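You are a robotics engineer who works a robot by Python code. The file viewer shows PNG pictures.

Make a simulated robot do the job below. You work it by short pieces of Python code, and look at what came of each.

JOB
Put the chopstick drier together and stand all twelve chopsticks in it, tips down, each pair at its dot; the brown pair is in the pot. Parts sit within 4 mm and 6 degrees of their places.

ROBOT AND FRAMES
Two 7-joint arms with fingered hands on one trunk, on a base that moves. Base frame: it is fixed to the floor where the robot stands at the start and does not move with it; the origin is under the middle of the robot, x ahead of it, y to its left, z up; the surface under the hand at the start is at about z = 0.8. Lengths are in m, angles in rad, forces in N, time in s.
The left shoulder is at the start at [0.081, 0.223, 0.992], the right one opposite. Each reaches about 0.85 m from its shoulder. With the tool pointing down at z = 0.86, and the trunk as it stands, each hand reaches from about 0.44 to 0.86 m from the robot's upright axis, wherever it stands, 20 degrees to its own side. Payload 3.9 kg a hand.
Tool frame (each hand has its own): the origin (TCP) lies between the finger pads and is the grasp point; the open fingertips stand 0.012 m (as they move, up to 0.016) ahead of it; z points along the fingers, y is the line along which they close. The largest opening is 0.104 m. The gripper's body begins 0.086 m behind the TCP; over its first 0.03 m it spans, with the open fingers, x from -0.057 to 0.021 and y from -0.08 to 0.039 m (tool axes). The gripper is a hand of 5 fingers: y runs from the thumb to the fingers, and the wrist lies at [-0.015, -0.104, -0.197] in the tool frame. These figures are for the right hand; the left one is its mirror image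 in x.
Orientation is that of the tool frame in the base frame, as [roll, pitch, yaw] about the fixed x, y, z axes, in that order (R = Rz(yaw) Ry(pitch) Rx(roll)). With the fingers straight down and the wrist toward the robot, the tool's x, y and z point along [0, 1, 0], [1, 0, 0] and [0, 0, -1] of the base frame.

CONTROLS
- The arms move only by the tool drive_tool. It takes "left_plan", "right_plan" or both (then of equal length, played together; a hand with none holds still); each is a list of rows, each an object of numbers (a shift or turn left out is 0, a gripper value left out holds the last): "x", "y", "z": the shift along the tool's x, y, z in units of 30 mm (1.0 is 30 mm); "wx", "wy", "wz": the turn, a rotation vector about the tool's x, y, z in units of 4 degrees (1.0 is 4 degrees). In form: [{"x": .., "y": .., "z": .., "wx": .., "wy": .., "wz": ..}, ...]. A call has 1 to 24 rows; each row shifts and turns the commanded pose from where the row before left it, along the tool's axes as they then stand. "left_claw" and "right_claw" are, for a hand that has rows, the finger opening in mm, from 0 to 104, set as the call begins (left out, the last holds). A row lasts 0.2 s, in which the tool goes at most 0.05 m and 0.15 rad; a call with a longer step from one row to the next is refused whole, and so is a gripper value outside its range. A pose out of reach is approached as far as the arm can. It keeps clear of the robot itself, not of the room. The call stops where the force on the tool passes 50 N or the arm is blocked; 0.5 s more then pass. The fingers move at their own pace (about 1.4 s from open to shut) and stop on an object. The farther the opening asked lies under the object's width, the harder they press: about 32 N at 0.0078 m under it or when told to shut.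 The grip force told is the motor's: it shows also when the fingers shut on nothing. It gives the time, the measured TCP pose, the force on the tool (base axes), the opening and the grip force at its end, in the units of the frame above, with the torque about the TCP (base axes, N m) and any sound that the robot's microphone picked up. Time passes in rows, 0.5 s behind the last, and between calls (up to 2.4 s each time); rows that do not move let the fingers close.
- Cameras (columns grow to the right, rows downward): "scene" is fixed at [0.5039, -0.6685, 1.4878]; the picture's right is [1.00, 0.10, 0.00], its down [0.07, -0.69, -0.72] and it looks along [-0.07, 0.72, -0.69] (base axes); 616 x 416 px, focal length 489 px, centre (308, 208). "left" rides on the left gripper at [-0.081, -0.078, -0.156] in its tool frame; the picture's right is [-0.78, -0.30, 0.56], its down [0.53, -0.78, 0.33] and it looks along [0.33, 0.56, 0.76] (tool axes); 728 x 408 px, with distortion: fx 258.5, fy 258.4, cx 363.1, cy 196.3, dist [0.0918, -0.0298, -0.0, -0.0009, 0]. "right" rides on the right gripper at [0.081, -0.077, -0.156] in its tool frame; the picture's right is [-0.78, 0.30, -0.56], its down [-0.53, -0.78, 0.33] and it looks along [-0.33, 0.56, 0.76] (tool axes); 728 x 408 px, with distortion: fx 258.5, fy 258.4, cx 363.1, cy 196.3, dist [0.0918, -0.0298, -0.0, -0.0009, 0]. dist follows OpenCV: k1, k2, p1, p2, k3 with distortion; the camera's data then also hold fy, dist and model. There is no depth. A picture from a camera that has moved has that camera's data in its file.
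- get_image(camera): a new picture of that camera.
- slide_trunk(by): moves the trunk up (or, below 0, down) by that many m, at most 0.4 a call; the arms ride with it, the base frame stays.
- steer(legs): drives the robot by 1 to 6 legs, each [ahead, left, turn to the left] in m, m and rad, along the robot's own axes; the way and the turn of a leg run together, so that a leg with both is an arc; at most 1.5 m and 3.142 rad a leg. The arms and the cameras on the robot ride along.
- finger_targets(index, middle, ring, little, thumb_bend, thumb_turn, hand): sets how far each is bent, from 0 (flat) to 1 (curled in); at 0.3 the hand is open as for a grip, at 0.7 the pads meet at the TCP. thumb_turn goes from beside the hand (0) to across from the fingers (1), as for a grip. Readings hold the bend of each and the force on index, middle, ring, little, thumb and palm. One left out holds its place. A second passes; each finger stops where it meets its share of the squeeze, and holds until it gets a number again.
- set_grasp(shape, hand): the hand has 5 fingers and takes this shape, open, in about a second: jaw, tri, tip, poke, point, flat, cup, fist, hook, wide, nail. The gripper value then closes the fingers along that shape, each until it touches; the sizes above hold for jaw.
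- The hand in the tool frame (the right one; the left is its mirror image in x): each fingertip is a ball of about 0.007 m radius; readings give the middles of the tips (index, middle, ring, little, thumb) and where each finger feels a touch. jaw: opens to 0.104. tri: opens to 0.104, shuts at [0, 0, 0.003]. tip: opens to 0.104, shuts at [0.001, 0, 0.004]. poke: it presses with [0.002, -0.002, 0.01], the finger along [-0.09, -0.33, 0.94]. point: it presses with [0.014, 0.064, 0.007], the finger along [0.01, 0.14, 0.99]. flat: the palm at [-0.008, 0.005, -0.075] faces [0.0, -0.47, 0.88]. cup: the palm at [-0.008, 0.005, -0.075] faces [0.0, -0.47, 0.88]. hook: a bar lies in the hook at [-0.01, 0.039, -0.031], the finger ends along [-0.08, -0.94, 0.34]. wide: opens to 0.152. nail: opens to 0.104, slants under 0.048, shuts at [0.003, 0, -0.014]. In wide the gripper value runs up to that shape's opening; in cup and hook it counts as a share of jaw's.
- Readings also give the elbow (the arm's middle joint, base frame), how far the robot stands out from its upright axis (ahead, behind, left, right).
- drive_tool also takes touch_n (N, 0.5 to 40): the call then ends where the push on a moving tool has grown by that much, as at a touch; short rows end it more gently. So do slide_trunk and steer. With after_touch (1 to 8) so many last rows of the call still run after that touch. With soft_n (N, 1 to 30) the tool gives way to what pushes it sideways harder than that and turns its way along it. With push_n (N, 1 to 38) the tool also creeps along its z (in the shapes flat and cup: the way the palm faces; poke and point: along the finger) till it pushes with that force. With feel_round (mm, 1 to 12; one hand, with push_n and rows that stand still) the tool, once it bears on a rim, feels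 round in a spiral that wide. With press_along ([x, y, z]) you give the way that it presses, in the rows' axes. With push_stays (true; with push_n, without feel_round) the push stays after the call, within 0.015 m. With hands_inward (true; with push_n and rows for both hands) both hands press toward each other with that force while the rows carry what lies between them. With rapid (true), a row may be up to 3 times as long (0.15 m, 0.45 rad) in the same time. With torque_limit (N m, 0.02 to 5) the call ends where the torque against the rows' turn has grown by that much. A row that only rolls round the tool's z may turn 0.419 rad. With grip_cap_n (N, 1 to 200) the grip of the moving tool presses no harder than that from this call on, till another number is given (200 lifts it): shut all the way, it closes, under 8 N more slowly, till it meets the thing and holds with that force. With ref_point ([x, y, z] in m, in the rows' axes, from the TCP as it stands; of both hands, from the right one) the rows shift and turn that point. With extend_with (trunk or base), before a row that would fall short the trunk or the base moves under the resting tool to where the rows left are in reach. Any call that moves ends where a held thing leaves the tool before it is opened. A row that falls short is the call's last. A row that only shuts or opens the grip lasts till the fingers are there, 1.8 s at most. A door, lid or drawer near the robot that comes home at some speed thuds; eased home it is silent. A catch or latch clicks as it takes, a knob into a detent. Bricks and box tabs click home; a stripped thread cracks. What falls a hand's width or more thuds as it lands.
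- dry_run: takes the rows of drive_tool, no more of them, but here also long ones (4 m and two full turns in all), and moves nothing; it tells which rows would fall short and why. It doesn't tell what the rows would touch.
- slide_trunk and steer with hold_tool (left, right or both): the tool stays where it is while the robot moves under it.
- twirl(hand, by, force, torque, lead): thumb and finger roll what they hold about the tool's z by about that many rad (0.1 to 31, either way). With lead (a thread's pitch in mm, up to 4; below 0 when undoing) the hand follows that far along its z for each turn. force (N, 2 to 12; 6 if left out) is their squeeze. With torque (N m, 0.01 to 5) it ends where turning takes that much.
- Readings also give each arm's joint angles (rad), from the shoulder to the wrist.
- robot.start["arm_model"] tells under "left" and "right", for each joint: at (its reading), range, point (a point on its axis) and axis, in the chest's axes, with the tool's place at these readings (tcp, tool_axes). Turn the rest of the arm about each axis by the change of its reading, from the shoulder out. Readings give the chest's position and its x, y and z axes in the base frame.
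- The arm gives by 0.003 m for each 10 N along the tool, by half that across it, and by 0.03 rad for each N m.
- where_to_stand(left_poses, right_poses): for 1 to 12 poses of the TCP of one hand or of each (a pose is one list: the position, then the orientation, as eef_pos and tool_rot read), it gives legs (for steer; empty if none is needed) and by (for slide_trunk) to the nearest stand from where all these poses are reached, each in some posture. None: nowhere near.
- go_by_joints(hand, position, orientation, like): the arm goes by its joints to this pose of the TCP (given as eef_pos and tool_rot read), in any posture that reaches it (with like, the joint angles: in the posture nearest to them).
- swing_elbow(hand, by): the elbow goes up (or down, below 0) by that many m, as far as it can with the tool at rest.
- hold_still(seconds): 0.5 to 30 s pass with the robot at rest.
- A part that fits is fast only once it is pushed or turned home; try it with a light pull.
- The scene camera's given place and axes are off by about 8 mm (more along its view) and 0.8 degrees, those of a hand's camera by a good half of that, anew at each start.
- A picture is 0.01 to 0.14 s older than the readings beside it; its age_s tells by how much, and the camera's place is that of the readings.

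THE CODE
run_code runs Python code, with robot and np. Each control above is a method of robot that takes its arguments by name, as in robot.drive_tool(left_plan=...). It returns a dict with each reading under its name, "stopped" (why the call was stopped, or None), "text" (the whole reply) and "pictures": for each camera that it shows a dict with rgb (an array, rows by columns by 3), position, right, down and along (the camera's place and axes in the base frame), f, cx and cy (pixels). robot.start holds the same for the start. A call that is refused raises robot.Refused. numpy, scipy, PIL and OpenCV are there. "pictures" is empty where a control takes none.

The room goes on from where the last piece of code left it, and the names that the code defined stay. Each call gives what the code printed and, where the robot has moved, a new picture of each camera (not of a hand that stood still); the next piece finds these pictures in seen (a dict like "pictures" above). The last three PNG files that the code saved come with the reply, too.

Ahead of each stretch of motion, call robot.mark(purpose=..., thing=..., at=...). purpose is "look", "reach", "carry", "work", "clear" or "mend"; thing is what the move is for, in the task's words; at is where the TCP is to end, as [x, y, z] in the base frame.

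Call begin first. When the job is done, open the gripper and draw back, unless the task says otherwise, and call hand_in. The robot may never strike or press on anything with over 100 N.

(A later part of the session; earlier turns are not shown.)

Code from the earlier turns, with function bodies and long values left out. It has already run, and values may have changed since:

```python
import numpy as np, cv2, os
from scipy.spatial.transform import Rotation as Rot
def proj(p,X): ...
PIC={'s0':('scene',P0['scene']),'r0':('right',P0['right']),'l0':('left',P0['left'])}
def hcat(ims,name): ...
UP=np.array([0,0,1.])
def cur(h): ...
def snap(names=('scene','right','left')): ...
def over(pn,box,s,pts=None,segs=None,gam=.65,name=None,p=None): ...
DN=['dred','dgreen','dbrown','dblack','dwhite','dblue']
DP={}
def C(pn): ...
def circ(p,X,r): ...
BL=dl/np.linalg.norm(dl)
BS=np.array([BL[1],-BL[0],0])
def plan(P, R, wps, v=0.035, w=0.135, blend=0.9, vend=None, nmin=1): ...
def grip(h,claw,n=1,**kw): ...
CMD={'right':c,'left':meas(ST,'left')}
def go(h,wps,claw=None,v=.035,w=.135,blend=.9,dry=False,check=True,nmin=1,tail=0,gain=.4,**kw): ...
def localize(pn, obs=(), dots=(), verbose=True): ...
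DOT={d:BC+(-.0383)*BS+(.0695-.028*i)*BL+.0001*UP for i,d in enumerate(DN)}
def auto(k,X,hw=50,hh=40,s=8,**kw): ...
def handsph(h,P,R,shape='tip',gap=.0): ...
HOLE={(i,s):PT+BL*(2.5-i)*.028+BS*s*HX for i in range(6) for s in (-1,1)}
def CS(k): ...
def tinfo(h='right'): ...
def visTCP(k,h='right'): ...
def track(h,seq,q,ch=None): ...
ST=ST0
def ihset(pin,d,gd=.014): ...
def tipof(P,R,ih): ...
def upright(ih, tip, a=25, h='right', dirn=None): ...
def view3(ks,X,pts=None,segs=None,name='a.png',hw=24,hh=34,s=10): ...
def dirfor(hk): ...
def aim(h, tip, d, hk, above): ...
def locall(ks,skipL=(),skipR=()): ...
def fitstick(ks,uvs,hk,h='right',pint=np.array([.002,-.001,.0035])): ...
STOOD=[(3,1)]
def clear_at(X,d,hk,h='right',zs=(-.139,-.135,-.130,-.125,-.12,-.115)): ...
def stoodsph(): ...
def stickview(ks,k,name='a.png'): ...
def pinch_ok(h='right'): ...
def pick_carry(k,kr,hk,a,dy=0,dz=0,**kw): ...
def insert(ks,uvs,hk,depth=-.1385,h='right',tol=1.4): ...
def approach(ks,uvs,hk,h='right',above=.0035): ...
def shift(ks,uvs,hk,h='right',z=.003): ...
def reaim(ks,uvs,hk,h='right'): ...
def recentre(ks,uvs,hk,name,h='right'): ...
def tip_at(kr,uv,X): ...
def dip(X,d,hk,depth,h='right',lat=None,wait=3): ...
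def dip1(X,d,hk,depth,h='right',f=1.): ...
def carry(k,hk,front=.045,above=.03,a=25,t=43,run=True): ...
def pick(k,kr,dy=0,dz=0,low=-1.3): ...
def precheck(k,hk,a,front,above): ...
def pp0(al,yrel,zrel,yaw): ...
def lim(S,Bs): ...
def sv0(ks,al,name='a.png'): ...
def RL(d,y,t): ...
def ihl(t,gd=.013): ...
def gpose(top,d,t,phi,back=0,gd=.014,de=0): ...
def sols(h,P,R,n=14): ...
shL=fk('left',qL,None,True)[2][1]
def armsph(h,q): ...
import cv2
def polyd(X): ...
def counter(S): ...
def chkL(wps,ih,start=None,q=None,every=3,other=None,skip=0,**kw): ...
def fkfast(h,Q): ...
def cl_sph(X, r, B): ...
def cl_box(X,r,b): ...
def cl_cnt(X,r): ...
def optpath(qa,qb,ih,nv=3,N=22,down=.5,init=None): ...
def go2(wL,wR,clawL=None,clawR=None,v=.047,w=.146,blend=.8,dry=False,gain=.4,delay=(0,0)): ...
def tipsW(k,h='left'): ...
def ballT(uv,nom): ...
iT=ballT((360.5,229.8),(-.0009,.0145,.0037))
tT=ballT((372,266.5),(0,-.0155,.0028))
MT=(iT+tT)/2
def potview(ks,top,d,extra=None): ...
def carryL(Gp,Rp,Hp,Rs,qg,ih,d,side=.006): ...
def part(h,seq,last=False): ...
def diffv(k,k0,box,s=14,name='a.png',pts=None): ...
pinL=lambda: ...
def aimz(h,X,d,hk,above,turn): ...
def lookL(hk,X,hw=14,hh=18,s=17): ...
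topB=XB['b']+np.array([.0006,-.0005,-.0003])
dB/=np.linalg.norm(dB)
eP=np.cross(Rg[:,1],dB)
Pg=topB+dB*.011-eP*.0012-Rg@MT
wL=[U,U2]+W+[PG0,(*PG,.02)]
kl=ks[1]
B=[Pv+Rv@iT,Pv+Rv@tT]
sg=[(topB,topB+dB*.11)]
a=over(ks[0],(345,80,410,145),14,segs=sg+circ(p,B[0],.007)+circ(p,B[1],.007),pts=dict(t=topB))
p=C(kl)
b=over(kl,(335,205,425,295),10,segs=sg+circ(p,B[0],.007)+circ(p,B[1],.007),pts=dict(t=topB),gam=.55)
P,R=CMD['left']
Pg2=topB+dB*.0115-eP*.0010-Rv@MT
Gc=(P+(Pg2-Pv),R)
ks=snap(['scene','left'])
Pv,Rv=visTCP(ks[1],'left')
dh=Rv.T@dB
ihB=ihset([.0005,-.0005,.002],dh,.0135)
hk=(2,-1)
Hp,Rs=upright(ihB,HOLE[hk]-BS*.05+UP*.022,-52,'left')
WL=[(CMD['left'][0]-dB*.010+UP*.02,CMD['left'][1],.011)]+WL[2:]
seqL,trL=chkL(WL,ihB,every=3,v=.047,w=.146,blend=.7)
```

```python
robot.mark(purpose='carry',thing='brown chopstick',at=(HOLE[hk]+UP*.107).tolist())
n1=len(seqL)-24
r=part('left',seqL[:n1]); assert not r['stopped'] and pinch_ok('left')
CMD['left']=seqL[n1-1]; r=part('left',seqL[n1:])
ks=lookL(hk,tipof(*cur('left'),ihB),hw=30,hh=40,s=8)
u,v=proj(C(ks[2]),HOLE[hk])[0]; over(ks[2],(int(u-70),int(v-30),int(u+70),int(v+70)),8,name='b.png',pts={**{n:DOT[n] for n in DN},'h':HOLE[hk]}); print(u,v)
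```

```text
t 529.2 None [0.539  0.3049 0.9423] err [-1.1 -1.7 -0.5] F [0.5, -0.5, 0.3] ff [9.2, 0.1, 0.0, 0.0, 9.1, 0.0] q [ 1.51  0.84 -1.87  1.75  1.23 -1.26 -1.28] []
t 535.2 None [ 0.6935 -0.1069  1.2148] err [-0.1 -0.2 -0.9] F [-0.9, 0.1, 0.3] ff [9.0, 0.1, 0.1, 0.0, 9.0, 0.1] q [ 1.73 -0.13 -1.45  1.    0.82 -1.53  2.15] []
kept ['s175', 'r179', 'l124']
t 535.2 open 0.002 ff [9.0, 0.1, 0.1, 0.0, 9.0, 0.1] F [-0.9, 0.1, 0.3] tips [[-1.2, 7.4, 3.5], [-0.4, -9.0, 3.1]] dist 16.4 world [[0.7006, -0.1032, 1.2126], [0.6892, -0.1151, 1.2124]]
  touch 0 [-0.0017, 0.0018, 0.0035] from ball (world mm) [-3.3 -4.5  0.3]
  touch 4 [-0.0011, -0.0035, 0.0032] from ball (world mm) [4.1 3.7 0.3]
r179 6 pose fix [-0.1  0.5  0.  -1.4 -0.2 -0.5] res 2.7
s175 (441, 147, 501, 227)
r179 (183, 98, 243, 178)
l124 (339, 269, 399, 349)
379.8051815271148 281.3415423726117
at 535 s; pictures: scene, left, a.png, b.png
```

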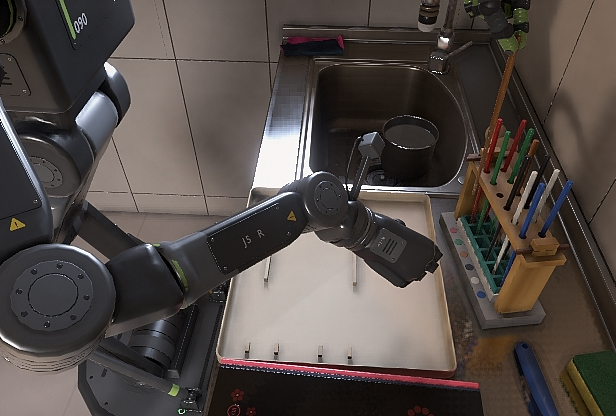

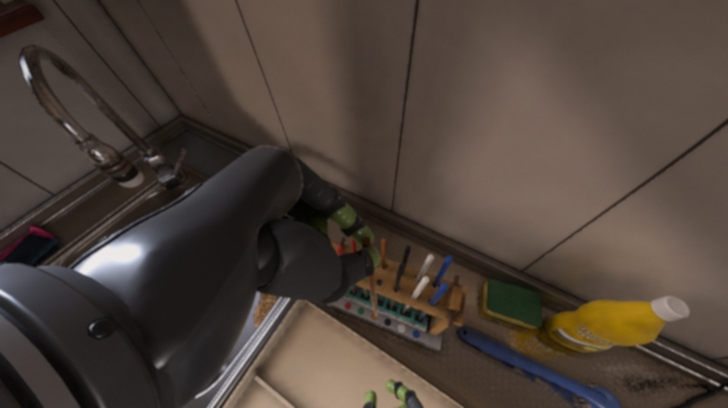

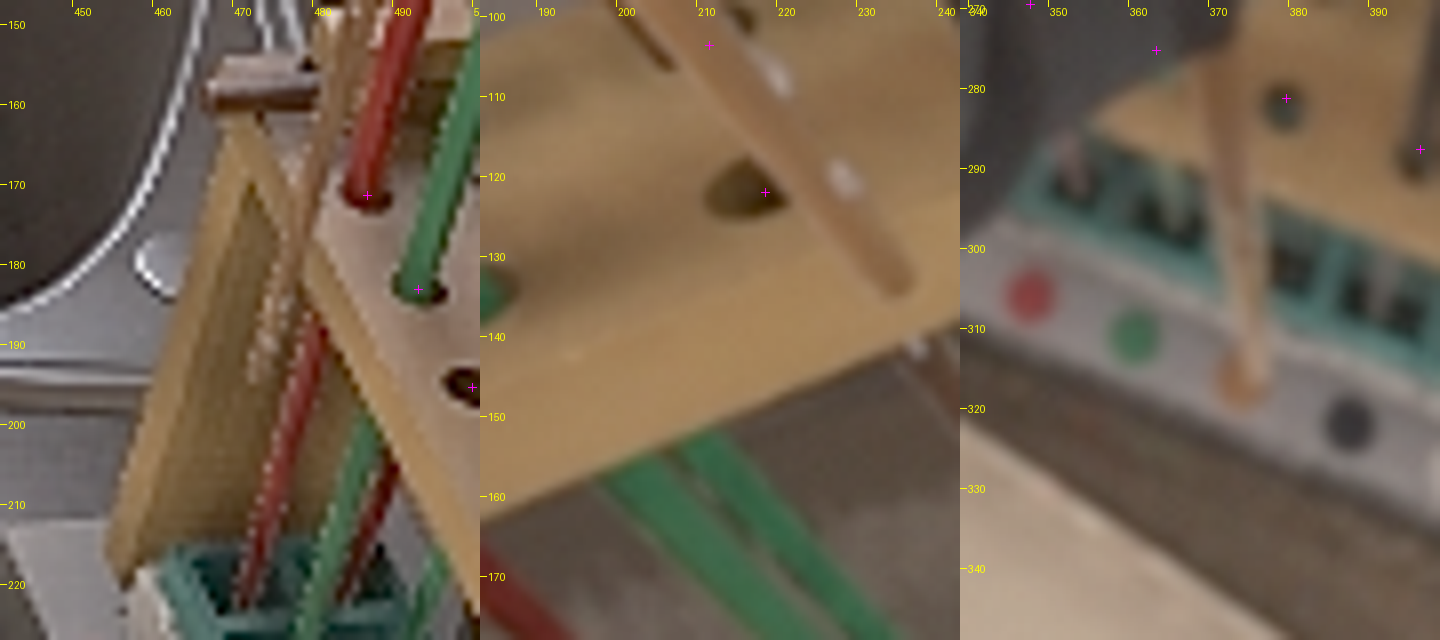

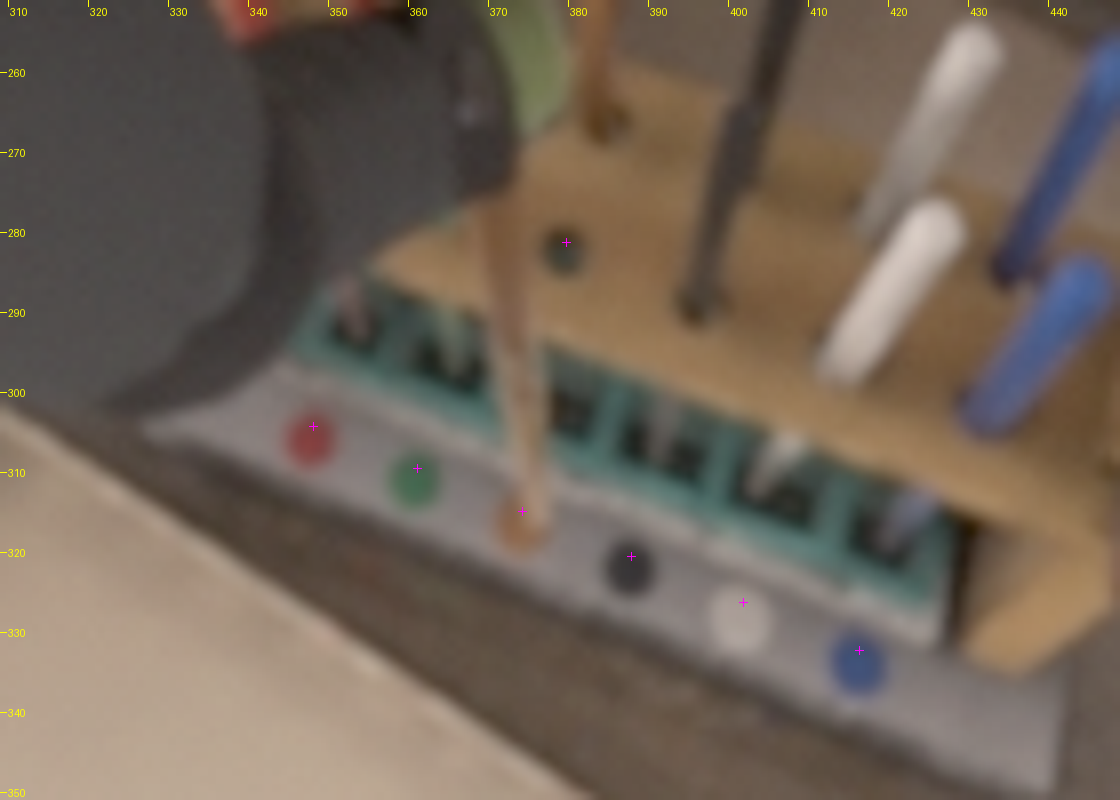

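```python
localize(ks[2],[(HOLE[hk],np.array((379.3,282.3)),.3)]+[(DOT[n],np.array(uv),.4) for n,uv in (('dred',(347.7,306)),('dgreen',(360.8,311.1)),('dblack',(387.7,322.2)),('dwhite',(401.5,328.2)),('dblue',(416.3,333.9)))])
print(proj(C('r177'),HOLE[hk]),proj(C(ks[1]),HOLE[hk]))
kk=[ks[0],'r177',ks[2]]; uvs=[(473.3,194.4),(235.1,133.9),(375.9,316.7)]
X,d,L=fitstick(kk,uvs,hk,h='left',pint=pinL()); qn=np.array(ST['left_joint angles'])
for turn in (-10,-5,0,5,10):
    W=aimz('left',X,d,hk,.02,turn); wr=W[0]+W[1]@[.015,-.104,-.197]
    print(turn,'reach %.3f'%np.linalg.norm(wr-shL),track('left',plan(*CMD['left'],[W],.02,.05),qn)[-1][0].round(2),[lim(handsph('left',*aimz('left',X,d,hk,z,turn),gap=.017),stoodsph())[:2] for z in (-.125,-.121,-.118)])
```

```text
l124 6 pose fix [-0.5 -3.2 -0.3  1.2 -2.  -0.1] res 1.5
[[218.2824 121.1109]] [[218.6952 122.0704]]
tip [-51.4 -11.6  19.1] res [-0.3 -0.5  0.2  0.1  0.2 -0.4] pin [-51.1  -1.1 245.5] L 0.2267 in hand [ 0.528 -0.036  0.848] t 58.0
-10 reach 0.600 [ 1.72 -0.16 -1.44  0.76  0.86 -1.29  1.84] [(2.0, 19), (5.1, 19), (7.7, 19)]
-5 reach 0.606 [ 1.73 -0.21 -1.45  0.7   0.84 -1.34  1.9 ] [(2.8, 19), (5.8, 19), (8.3, 19)]
0 reach 0.613 [ 1.74 -0.26 -1.46  0.62  0.82 -1.38  1.95] [(3.9, 19), (6.7, 19), (9.1, 19)]
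5 reach 0.621 [ 1.75 -0.34 -1.47  0.49  0.81 -1.4   1.98] [(5.1, 19), (7.7, 19), (10.0, 19)]
10 reach 0.630 [ 1.75 -0.32 -1.49  0.52  0.81 -1.49  2.08] [(6.1, 9), (8.5, 9), (10.5, 9)]
at 535 s; pictures: none, as the robot has not moved
```

```python
W0=aimz('left',X,d,hk,.019,0); W=aimz('left',X,d,hk,.0035,0)
go('left',[(*W0,.016),(*W,.006)],w=.04,blend=.45)
ks=snap(); tinfo('left'); DP[ks[2]]=DP['l124'].copy(); DP[ks[1]]=DP['r177'].copy(); view3(ks,HOLE[hk]+UP*.004,pts=HOLE,hw=14,hh=18,s=17)
u,v=proj(C(ks[2]),HOLE[hk])[0]; over(ks[2],(int(u-70),int(v-30),int(u+70),int(v+70)),8,name='b.png',pts={**{n:DOT[n] for n in DN},'h':HOLE[hk]}); print(u,v)
```

```text
t 537.0 rows 7 stopped:  | at [ 0.7403 -0.0961  1.1988] err mm [-0.6  0.2 -1.3] deg [ 0.05 -0.15 -0.12] F [-0.2, -0.5, -0.3] open 0.002 ff [9.0, 0.0, 0.0, 0.1, 8.9, 0.1] q [ 1.71 -0.23 -1.49  0.7   0.81 -1.38  2.  ] elbow [0.3807, 0.1293, 1.3142]
kept ['s176', 'r180', 'l125']
t 537.0 open 0.002 ff [9.0, 0.0, 0.0, 0.1, 8.9, 0.1] F [-0.2, -0.5, -0.3] tips [[-1.2, 7.4, 3.5], [-0.4, -9.0, 3.1]] dist 16.4 world [[0.7474, -0.0923, 1.1968], [0.736, -0.1041, 1.196]]
  touch 0 [-0.0019, 0.0018, 0.0035] from ball (world mm) [-3.2 -4.6  0.1]
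  touch 4 [-0.001, -0.0037, 0.0037] from ball (world mm) [4.1 3.5 0. ]
s176 (486, 175, 514, 211)
r180 (200, 99, 228, 135)
l125 (360, 298, 388, 334)
374.5284680224628 317.6494674229637
at 537 s; pictures: scene, left, a.png, b.png
```

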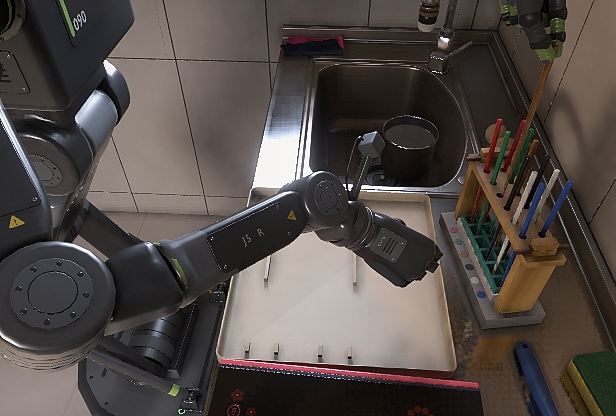

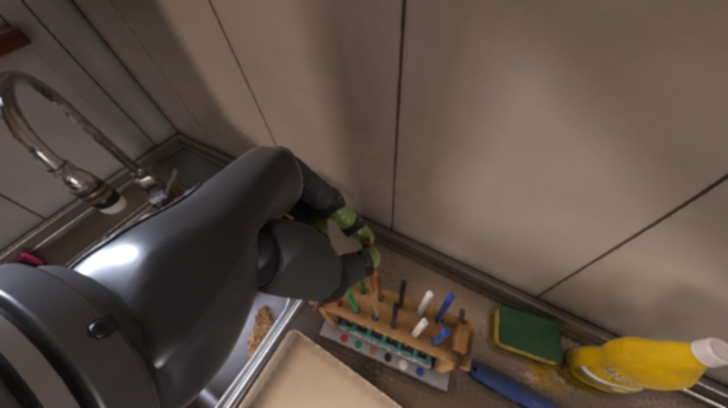

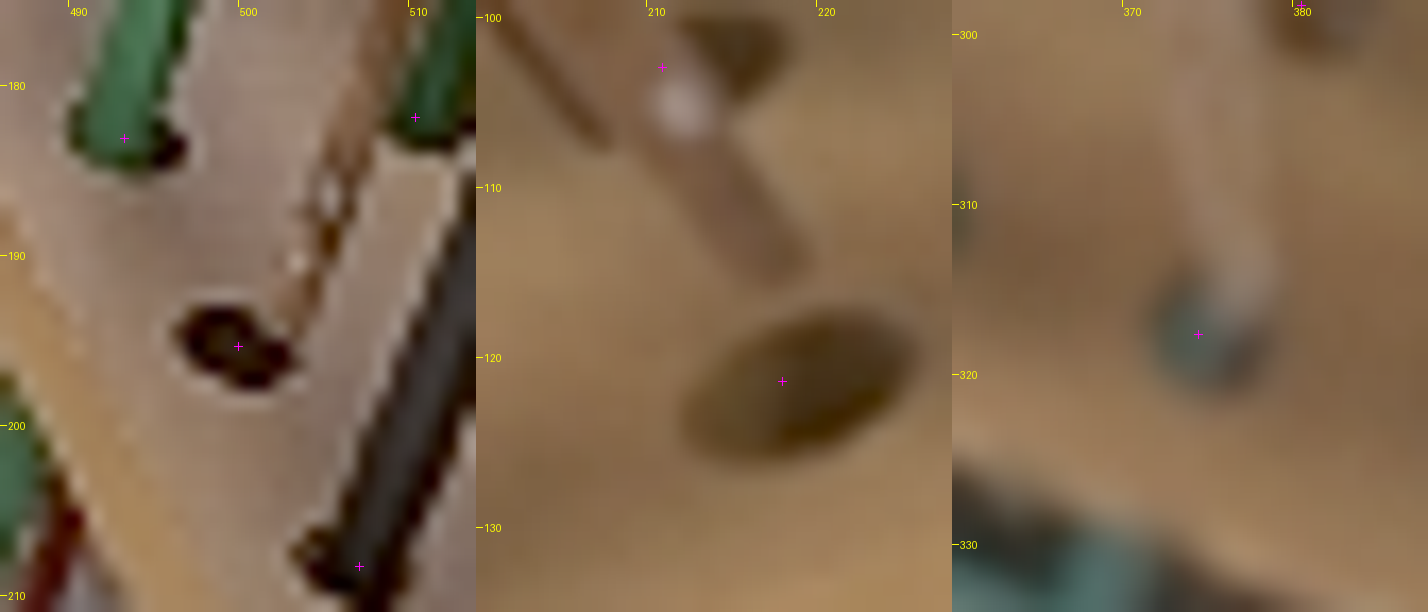

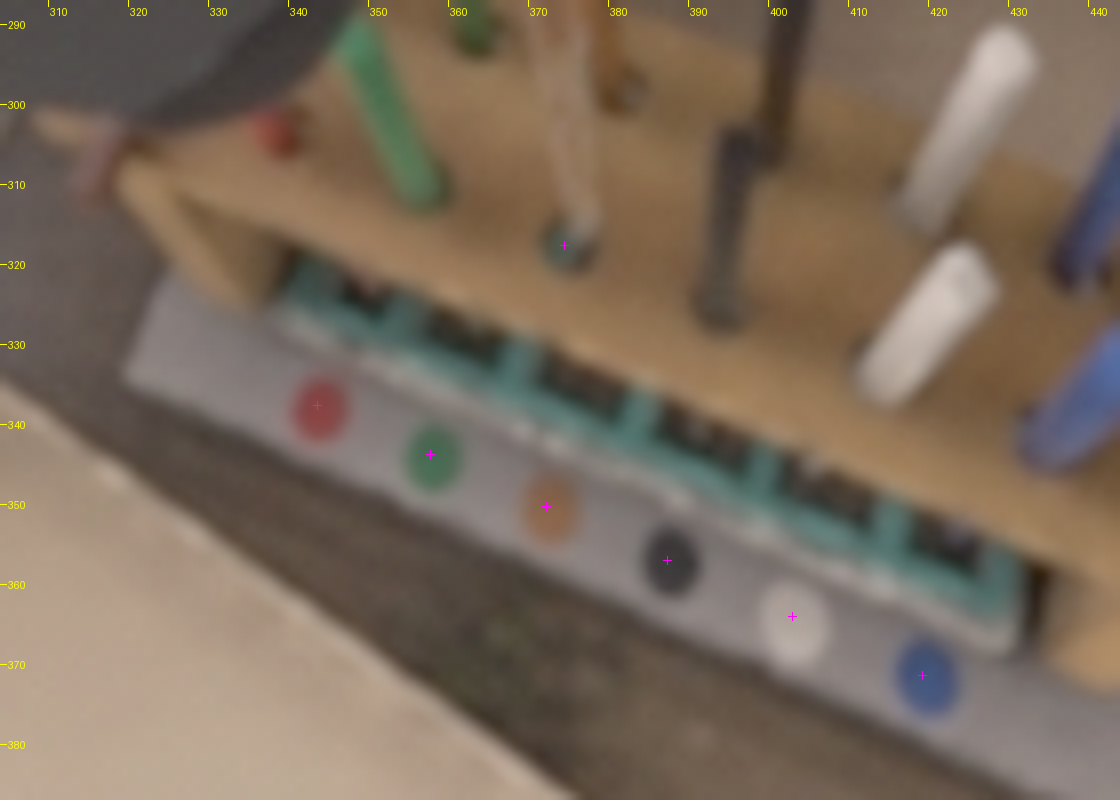

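```python
uvs=[(502.6,194.4),(217.2,114.65),(376.4,315.3)]
X,d,L=fitstick(ks,uvs,hk,h='left',pint=pinL()); clear_at(X,d,hk,h='left',zs=(-.125,-.122,-.12,-.118))
assert np.linalg.norm((X-HOLE[hk])[:2])<.005
ks=dip1(X,d,hk,-.1205,h='left',f=.95)
locall([ks[1]],skipR=STOOD+[hk])
Xc=HOLE[hk]+dirfor(hk)*.1205; Xg=HOLE[hk]+dirfor(hk)*.110
a=auto(ks[1],Xg,30,26,12,pts=dict(a=Xc,g=Xg))[0]; u,v=proj(CS(ks[0]),Xg)[0]; b=over(ks[0],(int(u-18),int(v-20),int(u+18),int(v+20)),16,p=CS(ks[0]),pts=dict(a=Xc,g=Xg)); hcat([a,b],'b.png')
```

```text
tip [ 2.8 -2.   3.5] res [ 0.4  0.1 -0.1  0.1  0.   0.3] pin [ -1.2  -1.4 231.3] L 0.2278 in hand [ 0.526 -0.032  0.85 ] t 58.2
{-0.125: 5.2, -0.122: 7.1, -0.12: 8.5, -0.118: 10.0}
t 538.4 rows 5 stopped: stopped in row 5 (left hand): the force on the tool changed by as much as was asked; the commanded pose now li | at [ 0.7374 -0.0954  1.1966] err mm [-0.3 -0.5  8.5] deg [ 0.07  0.1  -0.13] F [-0.4, 1.0, 0.1] open 0.0029 ff [9.4, 0.0, 0.1, 0.1, 9.4, 0.0] q [ 1.7  -0.22 -1.49  0.72  0.81 -1.39  2.01] elbow [0.3803, 0.1293, 1.31]
kept ['s177', 'r181', 'l126']
t 538.4 open 0.0129 ff [0.1, 0.0, 0.0, 0.0, 0.0, 0.0] F [0.5, 0.2, -0.2] tips [[-0.8, 15.1, 4.9], [0.0, -15.4, 2.8]] dist 30.6 world [[0.6427, -0.1773, 0.9089], [0.6173, -0.1608, 0.9129]]
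r181 6 pose fix [-0.1  0.5 -0.  -1.4 -0.3 -0.7] res 2.6
l126 6 pose fix [-1.5 -0.   0.5 -0.  -1.2 -0.2] res 5.4
s177 (486, 175, 514, 211)
r181 (200, 99, 228, 135)
l126 (363, 296, 391, 332)
r181 6 pose fix [-0.1  0.5 -0.  -1.4 -0.3 -0.7] res 2.6
r181 (246, 172, 306, 224) 12
at 538 s; pictures: scene, left, a.png, b.png
```

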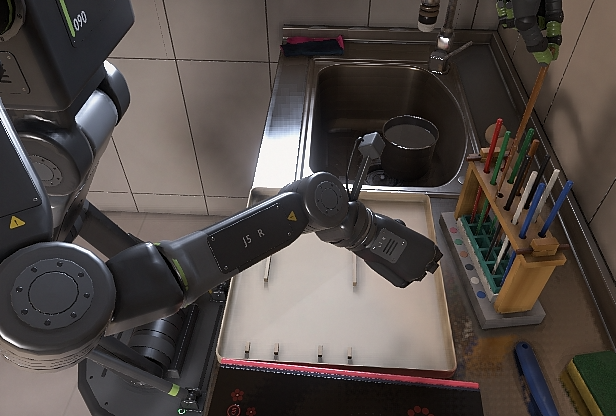

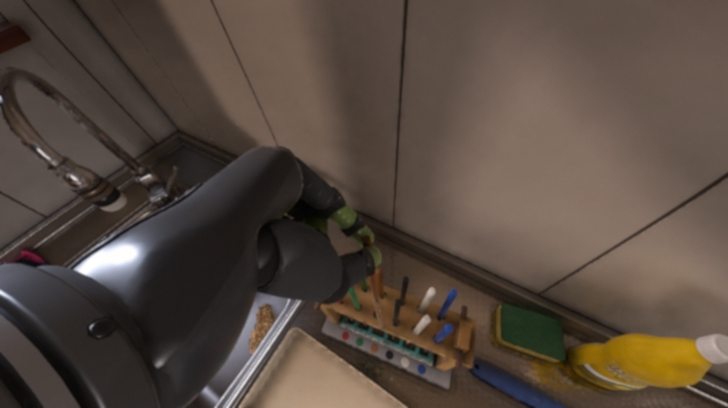

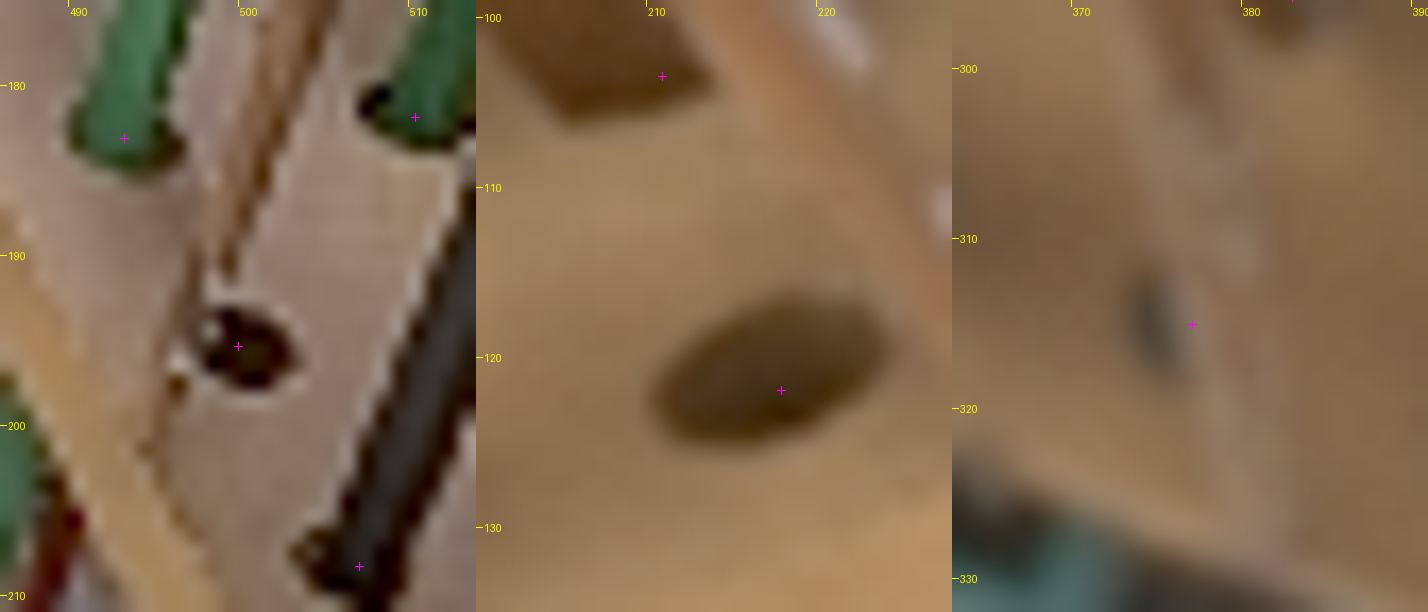

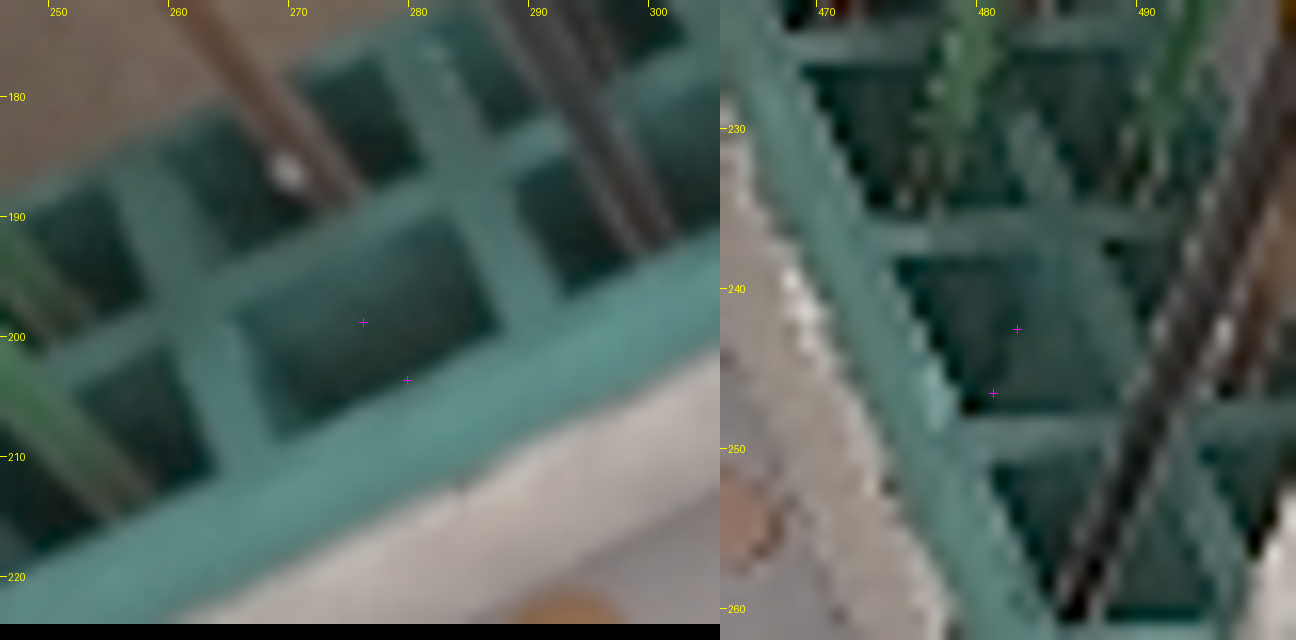

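```python
tinfo('left'); print(ST['text'][:600])
view3(ks,HOLE[hk]-BS*.008-BL*.008,pts=HOLE,hw=20,hh=26,s=12)
a=PIC['r181'][1]['rgb'].astype(np.float32).mean(2); b=PIC['r180'][1]['rgb'].astype(np.float32).mean(2)
for nm,(x0,y0,x1,y1) in dict(base=(235,185,365,265),plateR=(270,20,380,110),plateL=(55,115,150,200),sponge=(370,60,450,140)).items(): print(nm,np.round(cv2.phaseCorrelate(b[y0:y1,x0:x1].copy(),a[y0:y1,x0:x1].copy(),cv2.createHanningWindow((x1-x0,y1-y0),cv2.CV_32F))[0],2))
diffv('s177','s176',(480,165,520,215),14,name='b.png')
```

```text
t 538.4 open 0.0029 ff [9.4, 0.0, 0.1, 0.1, 9.4, 0.0] F [-0.4, 1.0, 0.1] tips [[-1.2, 7.4, 3.5], [-1.6, -8.7, 1.9]] dist 16.2 world [[0.7445, -0.0916, 1.1946], [0.7335, -0.1035, 1.1955]]
  touch 0 [-0.0021, 0.0032, 0.0042] from ball (world mm) [-1.9 -3.9 -0.3]
  touch 4 [-0.0022, -0.0042, 0.0031] from ball (world mm) [ 3.8  2.7 -0.5]
time: 538.4
left_eef_pos: [0.7374, -0.0954, 1.1966]
left_tool_rot: [3.093, 0.561, 2.402]
left_force: [-0.4, 1.0, 0.1]
left_wrist_torque: [0.0, 0.02, 0.02]
left_opening: 0.0029
left_grasp_force: 10.3
left_shape: tip
left_bend: [0.69, 1.0, 1.0, 1.0, 0.68, 1.0]
left_finger forces: [9.4, 0.0, 0.1, 0.1, 9.4, 0.0]
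left_fingertips: [[-0.0012, 0.0074, 0.0035], [0.0078, -0.0019, -0.0585], [0.0252, -0.0044, -0.0662], [0.0375, -0.005, -0.0696], [-0.0016, -0.0087, 0.0019]]
left_touch: [[-0.0021, 0.0032, 0.0042], -, -, -, [-0.0022, -0.0042, 0.0031]]
left_joint angles: [1.703, -0.22, -1.489, 0.723, 0.806, -
s177 (476, 173, 516, 225)
r181 (210, 97, 250, 149)
l126 (360, 297, 400, 349)
base [-0.13 -0.26]
plateR [-0.74 -1.36]
plateL [-2.7  -0.77]
sponge [-0.21 -0.82]
at 538 s; pictures: a.png, b.png
```

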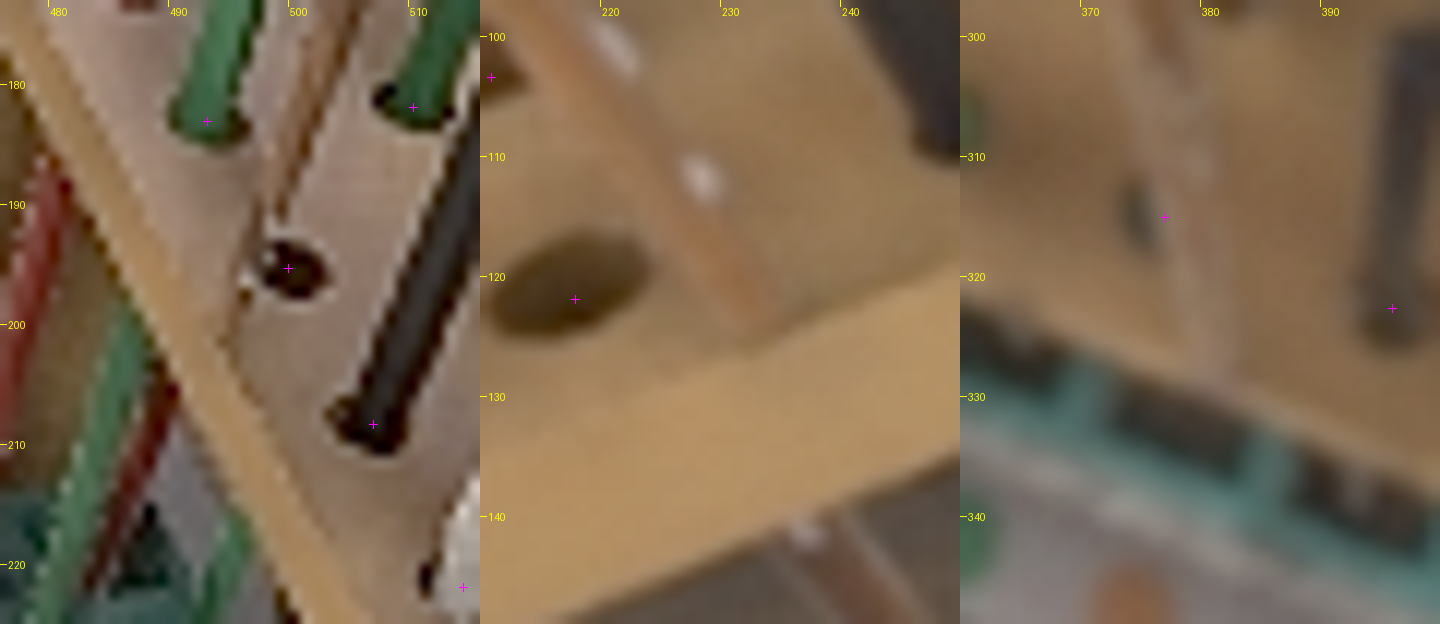

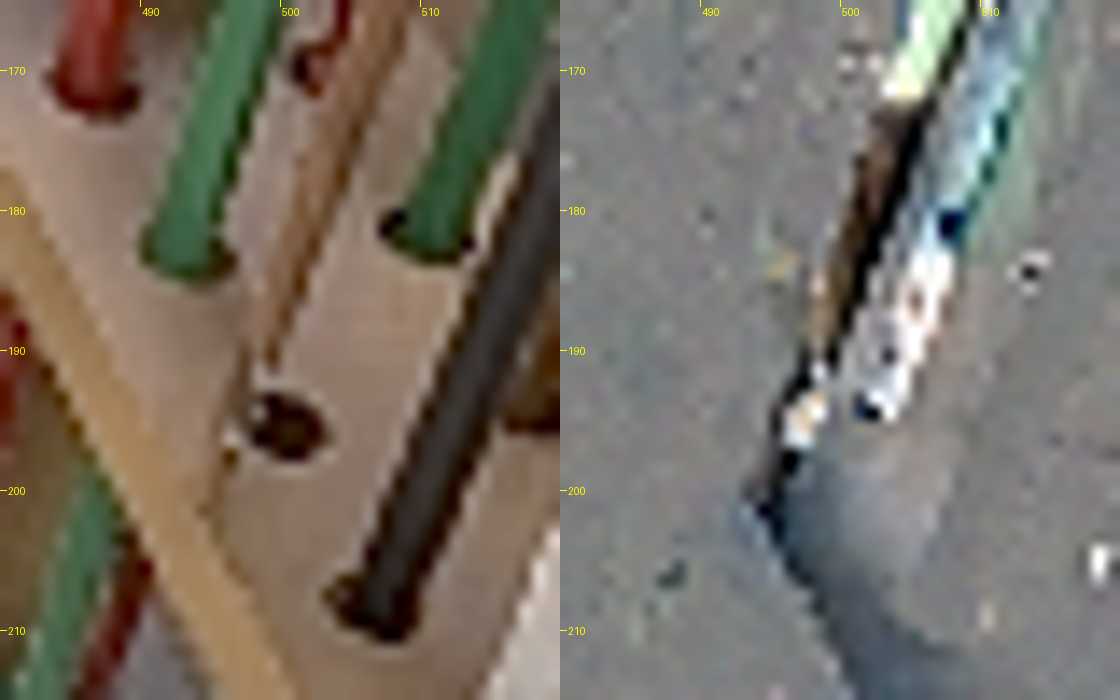

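```python
localize(ks[1],[(HOLE[hk],np.array((217.2,120.8)),.2)],DN)
DP[ks[2]]=DP['l124'].copy()
uvs=[(494.8,201.6),(233,124.6),(380.7,327.5)]
X,d,L=fitstick(ks,uvs,hk,h='left',pint=pinL())
robot.mark(purpose='mend',thing='brown chopstick',at=(HOLE[hk]+UP*.107).tolist())
P,R=CMD['left']; W0=aim('left',X,d,hk,.0065); W=aim('left',X,d,hk,.0035)
print((W[0]-P)*1e3,np.degrees(Rot.from_matrix(W[1]@R.T).as_rotvec()))
go('left',[(P+UP*.005,R,.004),(*W0,.004),(*W,.003)],w=.025,blend=.3,gain=0)
ks=snap(); tinfo('left'); DP[ks[2]]=DP['l124'].copy(); DP[ks[1]]=DP['r181'].copy(); view3(ks,HOLE[hk]+UP*.004,pts=HOLE,hw=14,hh=18,s=17)
```

```text
r181 7 pose fix [ 0.1 -0.2  0.1 -0.7  0.  -2.3] res 3.3
tip [-11.3  -9.7  -0.7] res [ 0.3 -1.   0.6  0.1 -0.6 -0.2] pin [ -2.8   0.2 230.2] L 0.2313 in hand [ 0.524 -0.098  0.846] t 57.8
[ 0.2727 -0.1725  4.593 ] [ 2.9325 -2.1833  0.0262]
t 540.1 rows 6 stopped:  | at [ 0.7374 -0.0965  1.2007] err mm [-0.6 -1.5 -0.5] deg [-0.11  0.17 -0.23] F [-0.3, -0.2, -0.8] open 0.0035 ff [9.5, 0.1, 0.0, 0.1, 9.5, 0.0] q [ 1.71 -0.23 -1.51  0.74  0.77 -1.4   2.02] elbow [0.3814, 0.1301, 1.3129]
kept ['s178', 'r182', 'l127']
t 540.1 open 0.0035 ff [9.5, 0.1, 0.0, 0.1, 9.5, 0.0] F [-0.3, -0.2, -0.8] tips [[-1.2, 7.4, 3.5], [-1.6, -8.7, 1.9]] dist 16.2 world [[0.7446, -0.0926, 1.1991], [0.7336, -0.1045, 1.1991]]
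  touch 0 [-0.0014, 0.0016, 0.0037] from ball (world mm) [-3.6 -4.5 -0.7]
  touch 4 [-0.0021, -0.004, 0.003] from ball (world mm) [ 3.9  2.9 -0.2]
s178 (486, 175, 514, 211)
r182 (200, 98, 228, 134)
l127 (365, 307, 393, 343)
at 540 s; pictures: scene, left, a.png
```

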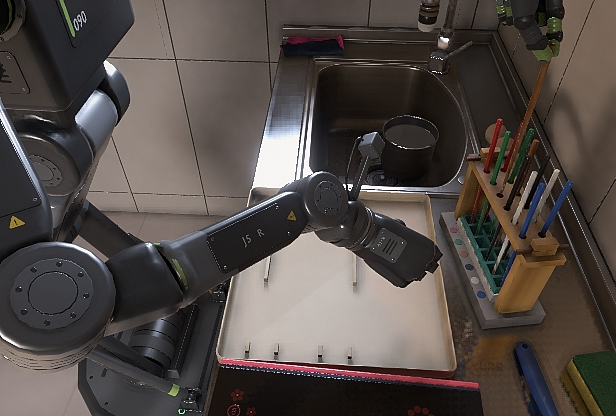

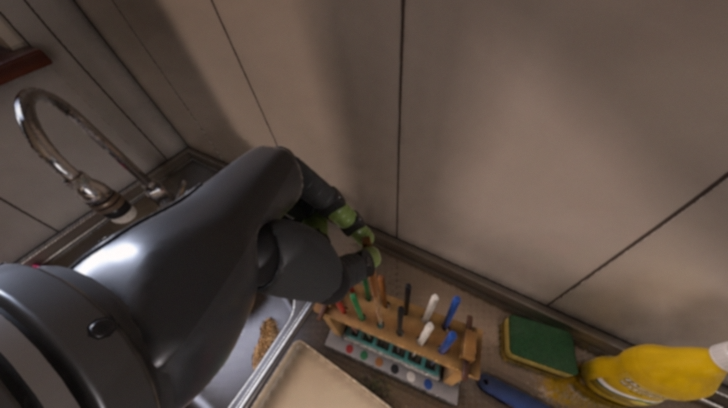

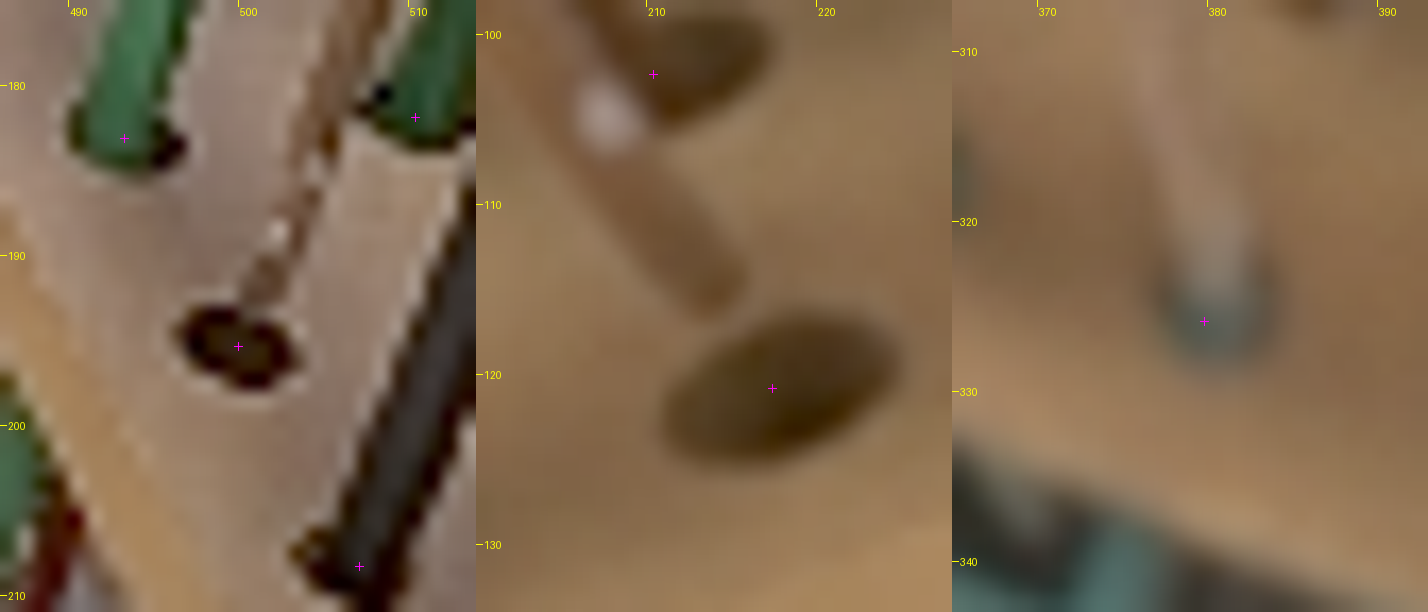

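```python
uvs=[(501.2,192.8),(213.7,115.5),(379.6,324.3)]
X,d,L=fitstick(ks,uvs,hk,h='left',pint=pinL()); clear_at(X,d,hk,h='left',zs=(-.125,-.122,-.12,-.118))
assert np.linalg.norm((X-HOLE[hk])[:2])<.003
robot.mark(purpose='carry',thing='brown chopstick',at=(HOLE[hk]+UP*.107).tolist())
ks=dip1(X,d,hk,-.122,h='left',f=.8)
locall([ks[1]],skipR=STOOD+[hk])
Xc=HOLE[hk]+dirfor(hk)*.122; Xg=HOLE[hk]+dirfor(hk)*.110
a=auto(ks[1],Xg,30,26,12,pts=dict(a=Xc,g=Xg))[0]; u,v=proj(CS(ks[0]),Xg)[0]; b=over(ks[0],(int(u-18),int(v-20),int(u+18),int(v+20)),16,p=CS(ks[0]),pts=dict(a=Xc,g=Xg)); hcat([a,b],'b.png')
```

```text
tip [0.7 0.1 4.6] res [ 0.1  0.4 -0.3  0.   0.2  0.2] pin [ -3.2  -0.6 232.6] L 0.2281 in hand [ 0.522 -0.086  0.849] t 58.1
{-0.125: 6.8, -0.122: 8.7, -0.12: 10.1, -0.118: 11.6}
t 541.3 rows 4 stopped:  | at [ 0.7356 -0.0973  1.188 ] err mm [-1.9 -2.1 -0.6] deg [-0.07  0.21 -0.  ] F [-0.2, 0.5, 0.1] open 0.0035 ff [9.5, 0.0, 0.0, 0.1, 9.4, 0.0] q [ 1.69 -0.22 -1.52  0.76  0.75 -1.4   2.04] elbow [0.3797, 0.131, 1.3036]
t 543.4 rows 9 stopped:  | at [ 0.7383 -0.0947  1.0741] err mm [-1.6 -0.7 -0.6] deg [ 0.17 -0.11 -0.  ] F [-0.6, 1.0, -0.1] open 0.0029 ff [9.2, 0.0, 0.0, 0.1, 9.2, 0.0] q [ 1.51 -0.22 -1.63  0.76  0.66 -1.29  2.18] elbow [0.3854, 0.1329, 1.2468]
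kept ['s179', 'r183', 'l128']
t 543.4 open 0.0029 ff [9.2, 0.0, 0.0, 0.1, 9.2, 0.0] F [-0.6, 1.0, -0.1] tips [[-1.2, 7.4, 3.5], [-1.2, -9.7, 3.5]] dist 17.1 world [[0.7454, -0.0908, 1.0725], [0.7343, -0.1037, 1.0708]]
  touch 0 [-0.0018, 0.0015, 0.004] from ball (world mm) [-3.2 -4.9 -0.7]
  touch 4 [-0.0011, -0.0052, 0.0027] from ball (world mm) [2.5 3.7 1.1]
r183 6 pose fix [-0.   0.5 -0.  -1.3 -0.1 -0.6] res 2.9
r183 (246, 172, 306, 224) 12
at 543 s; pictures: scene, left, a.png, b.png
```

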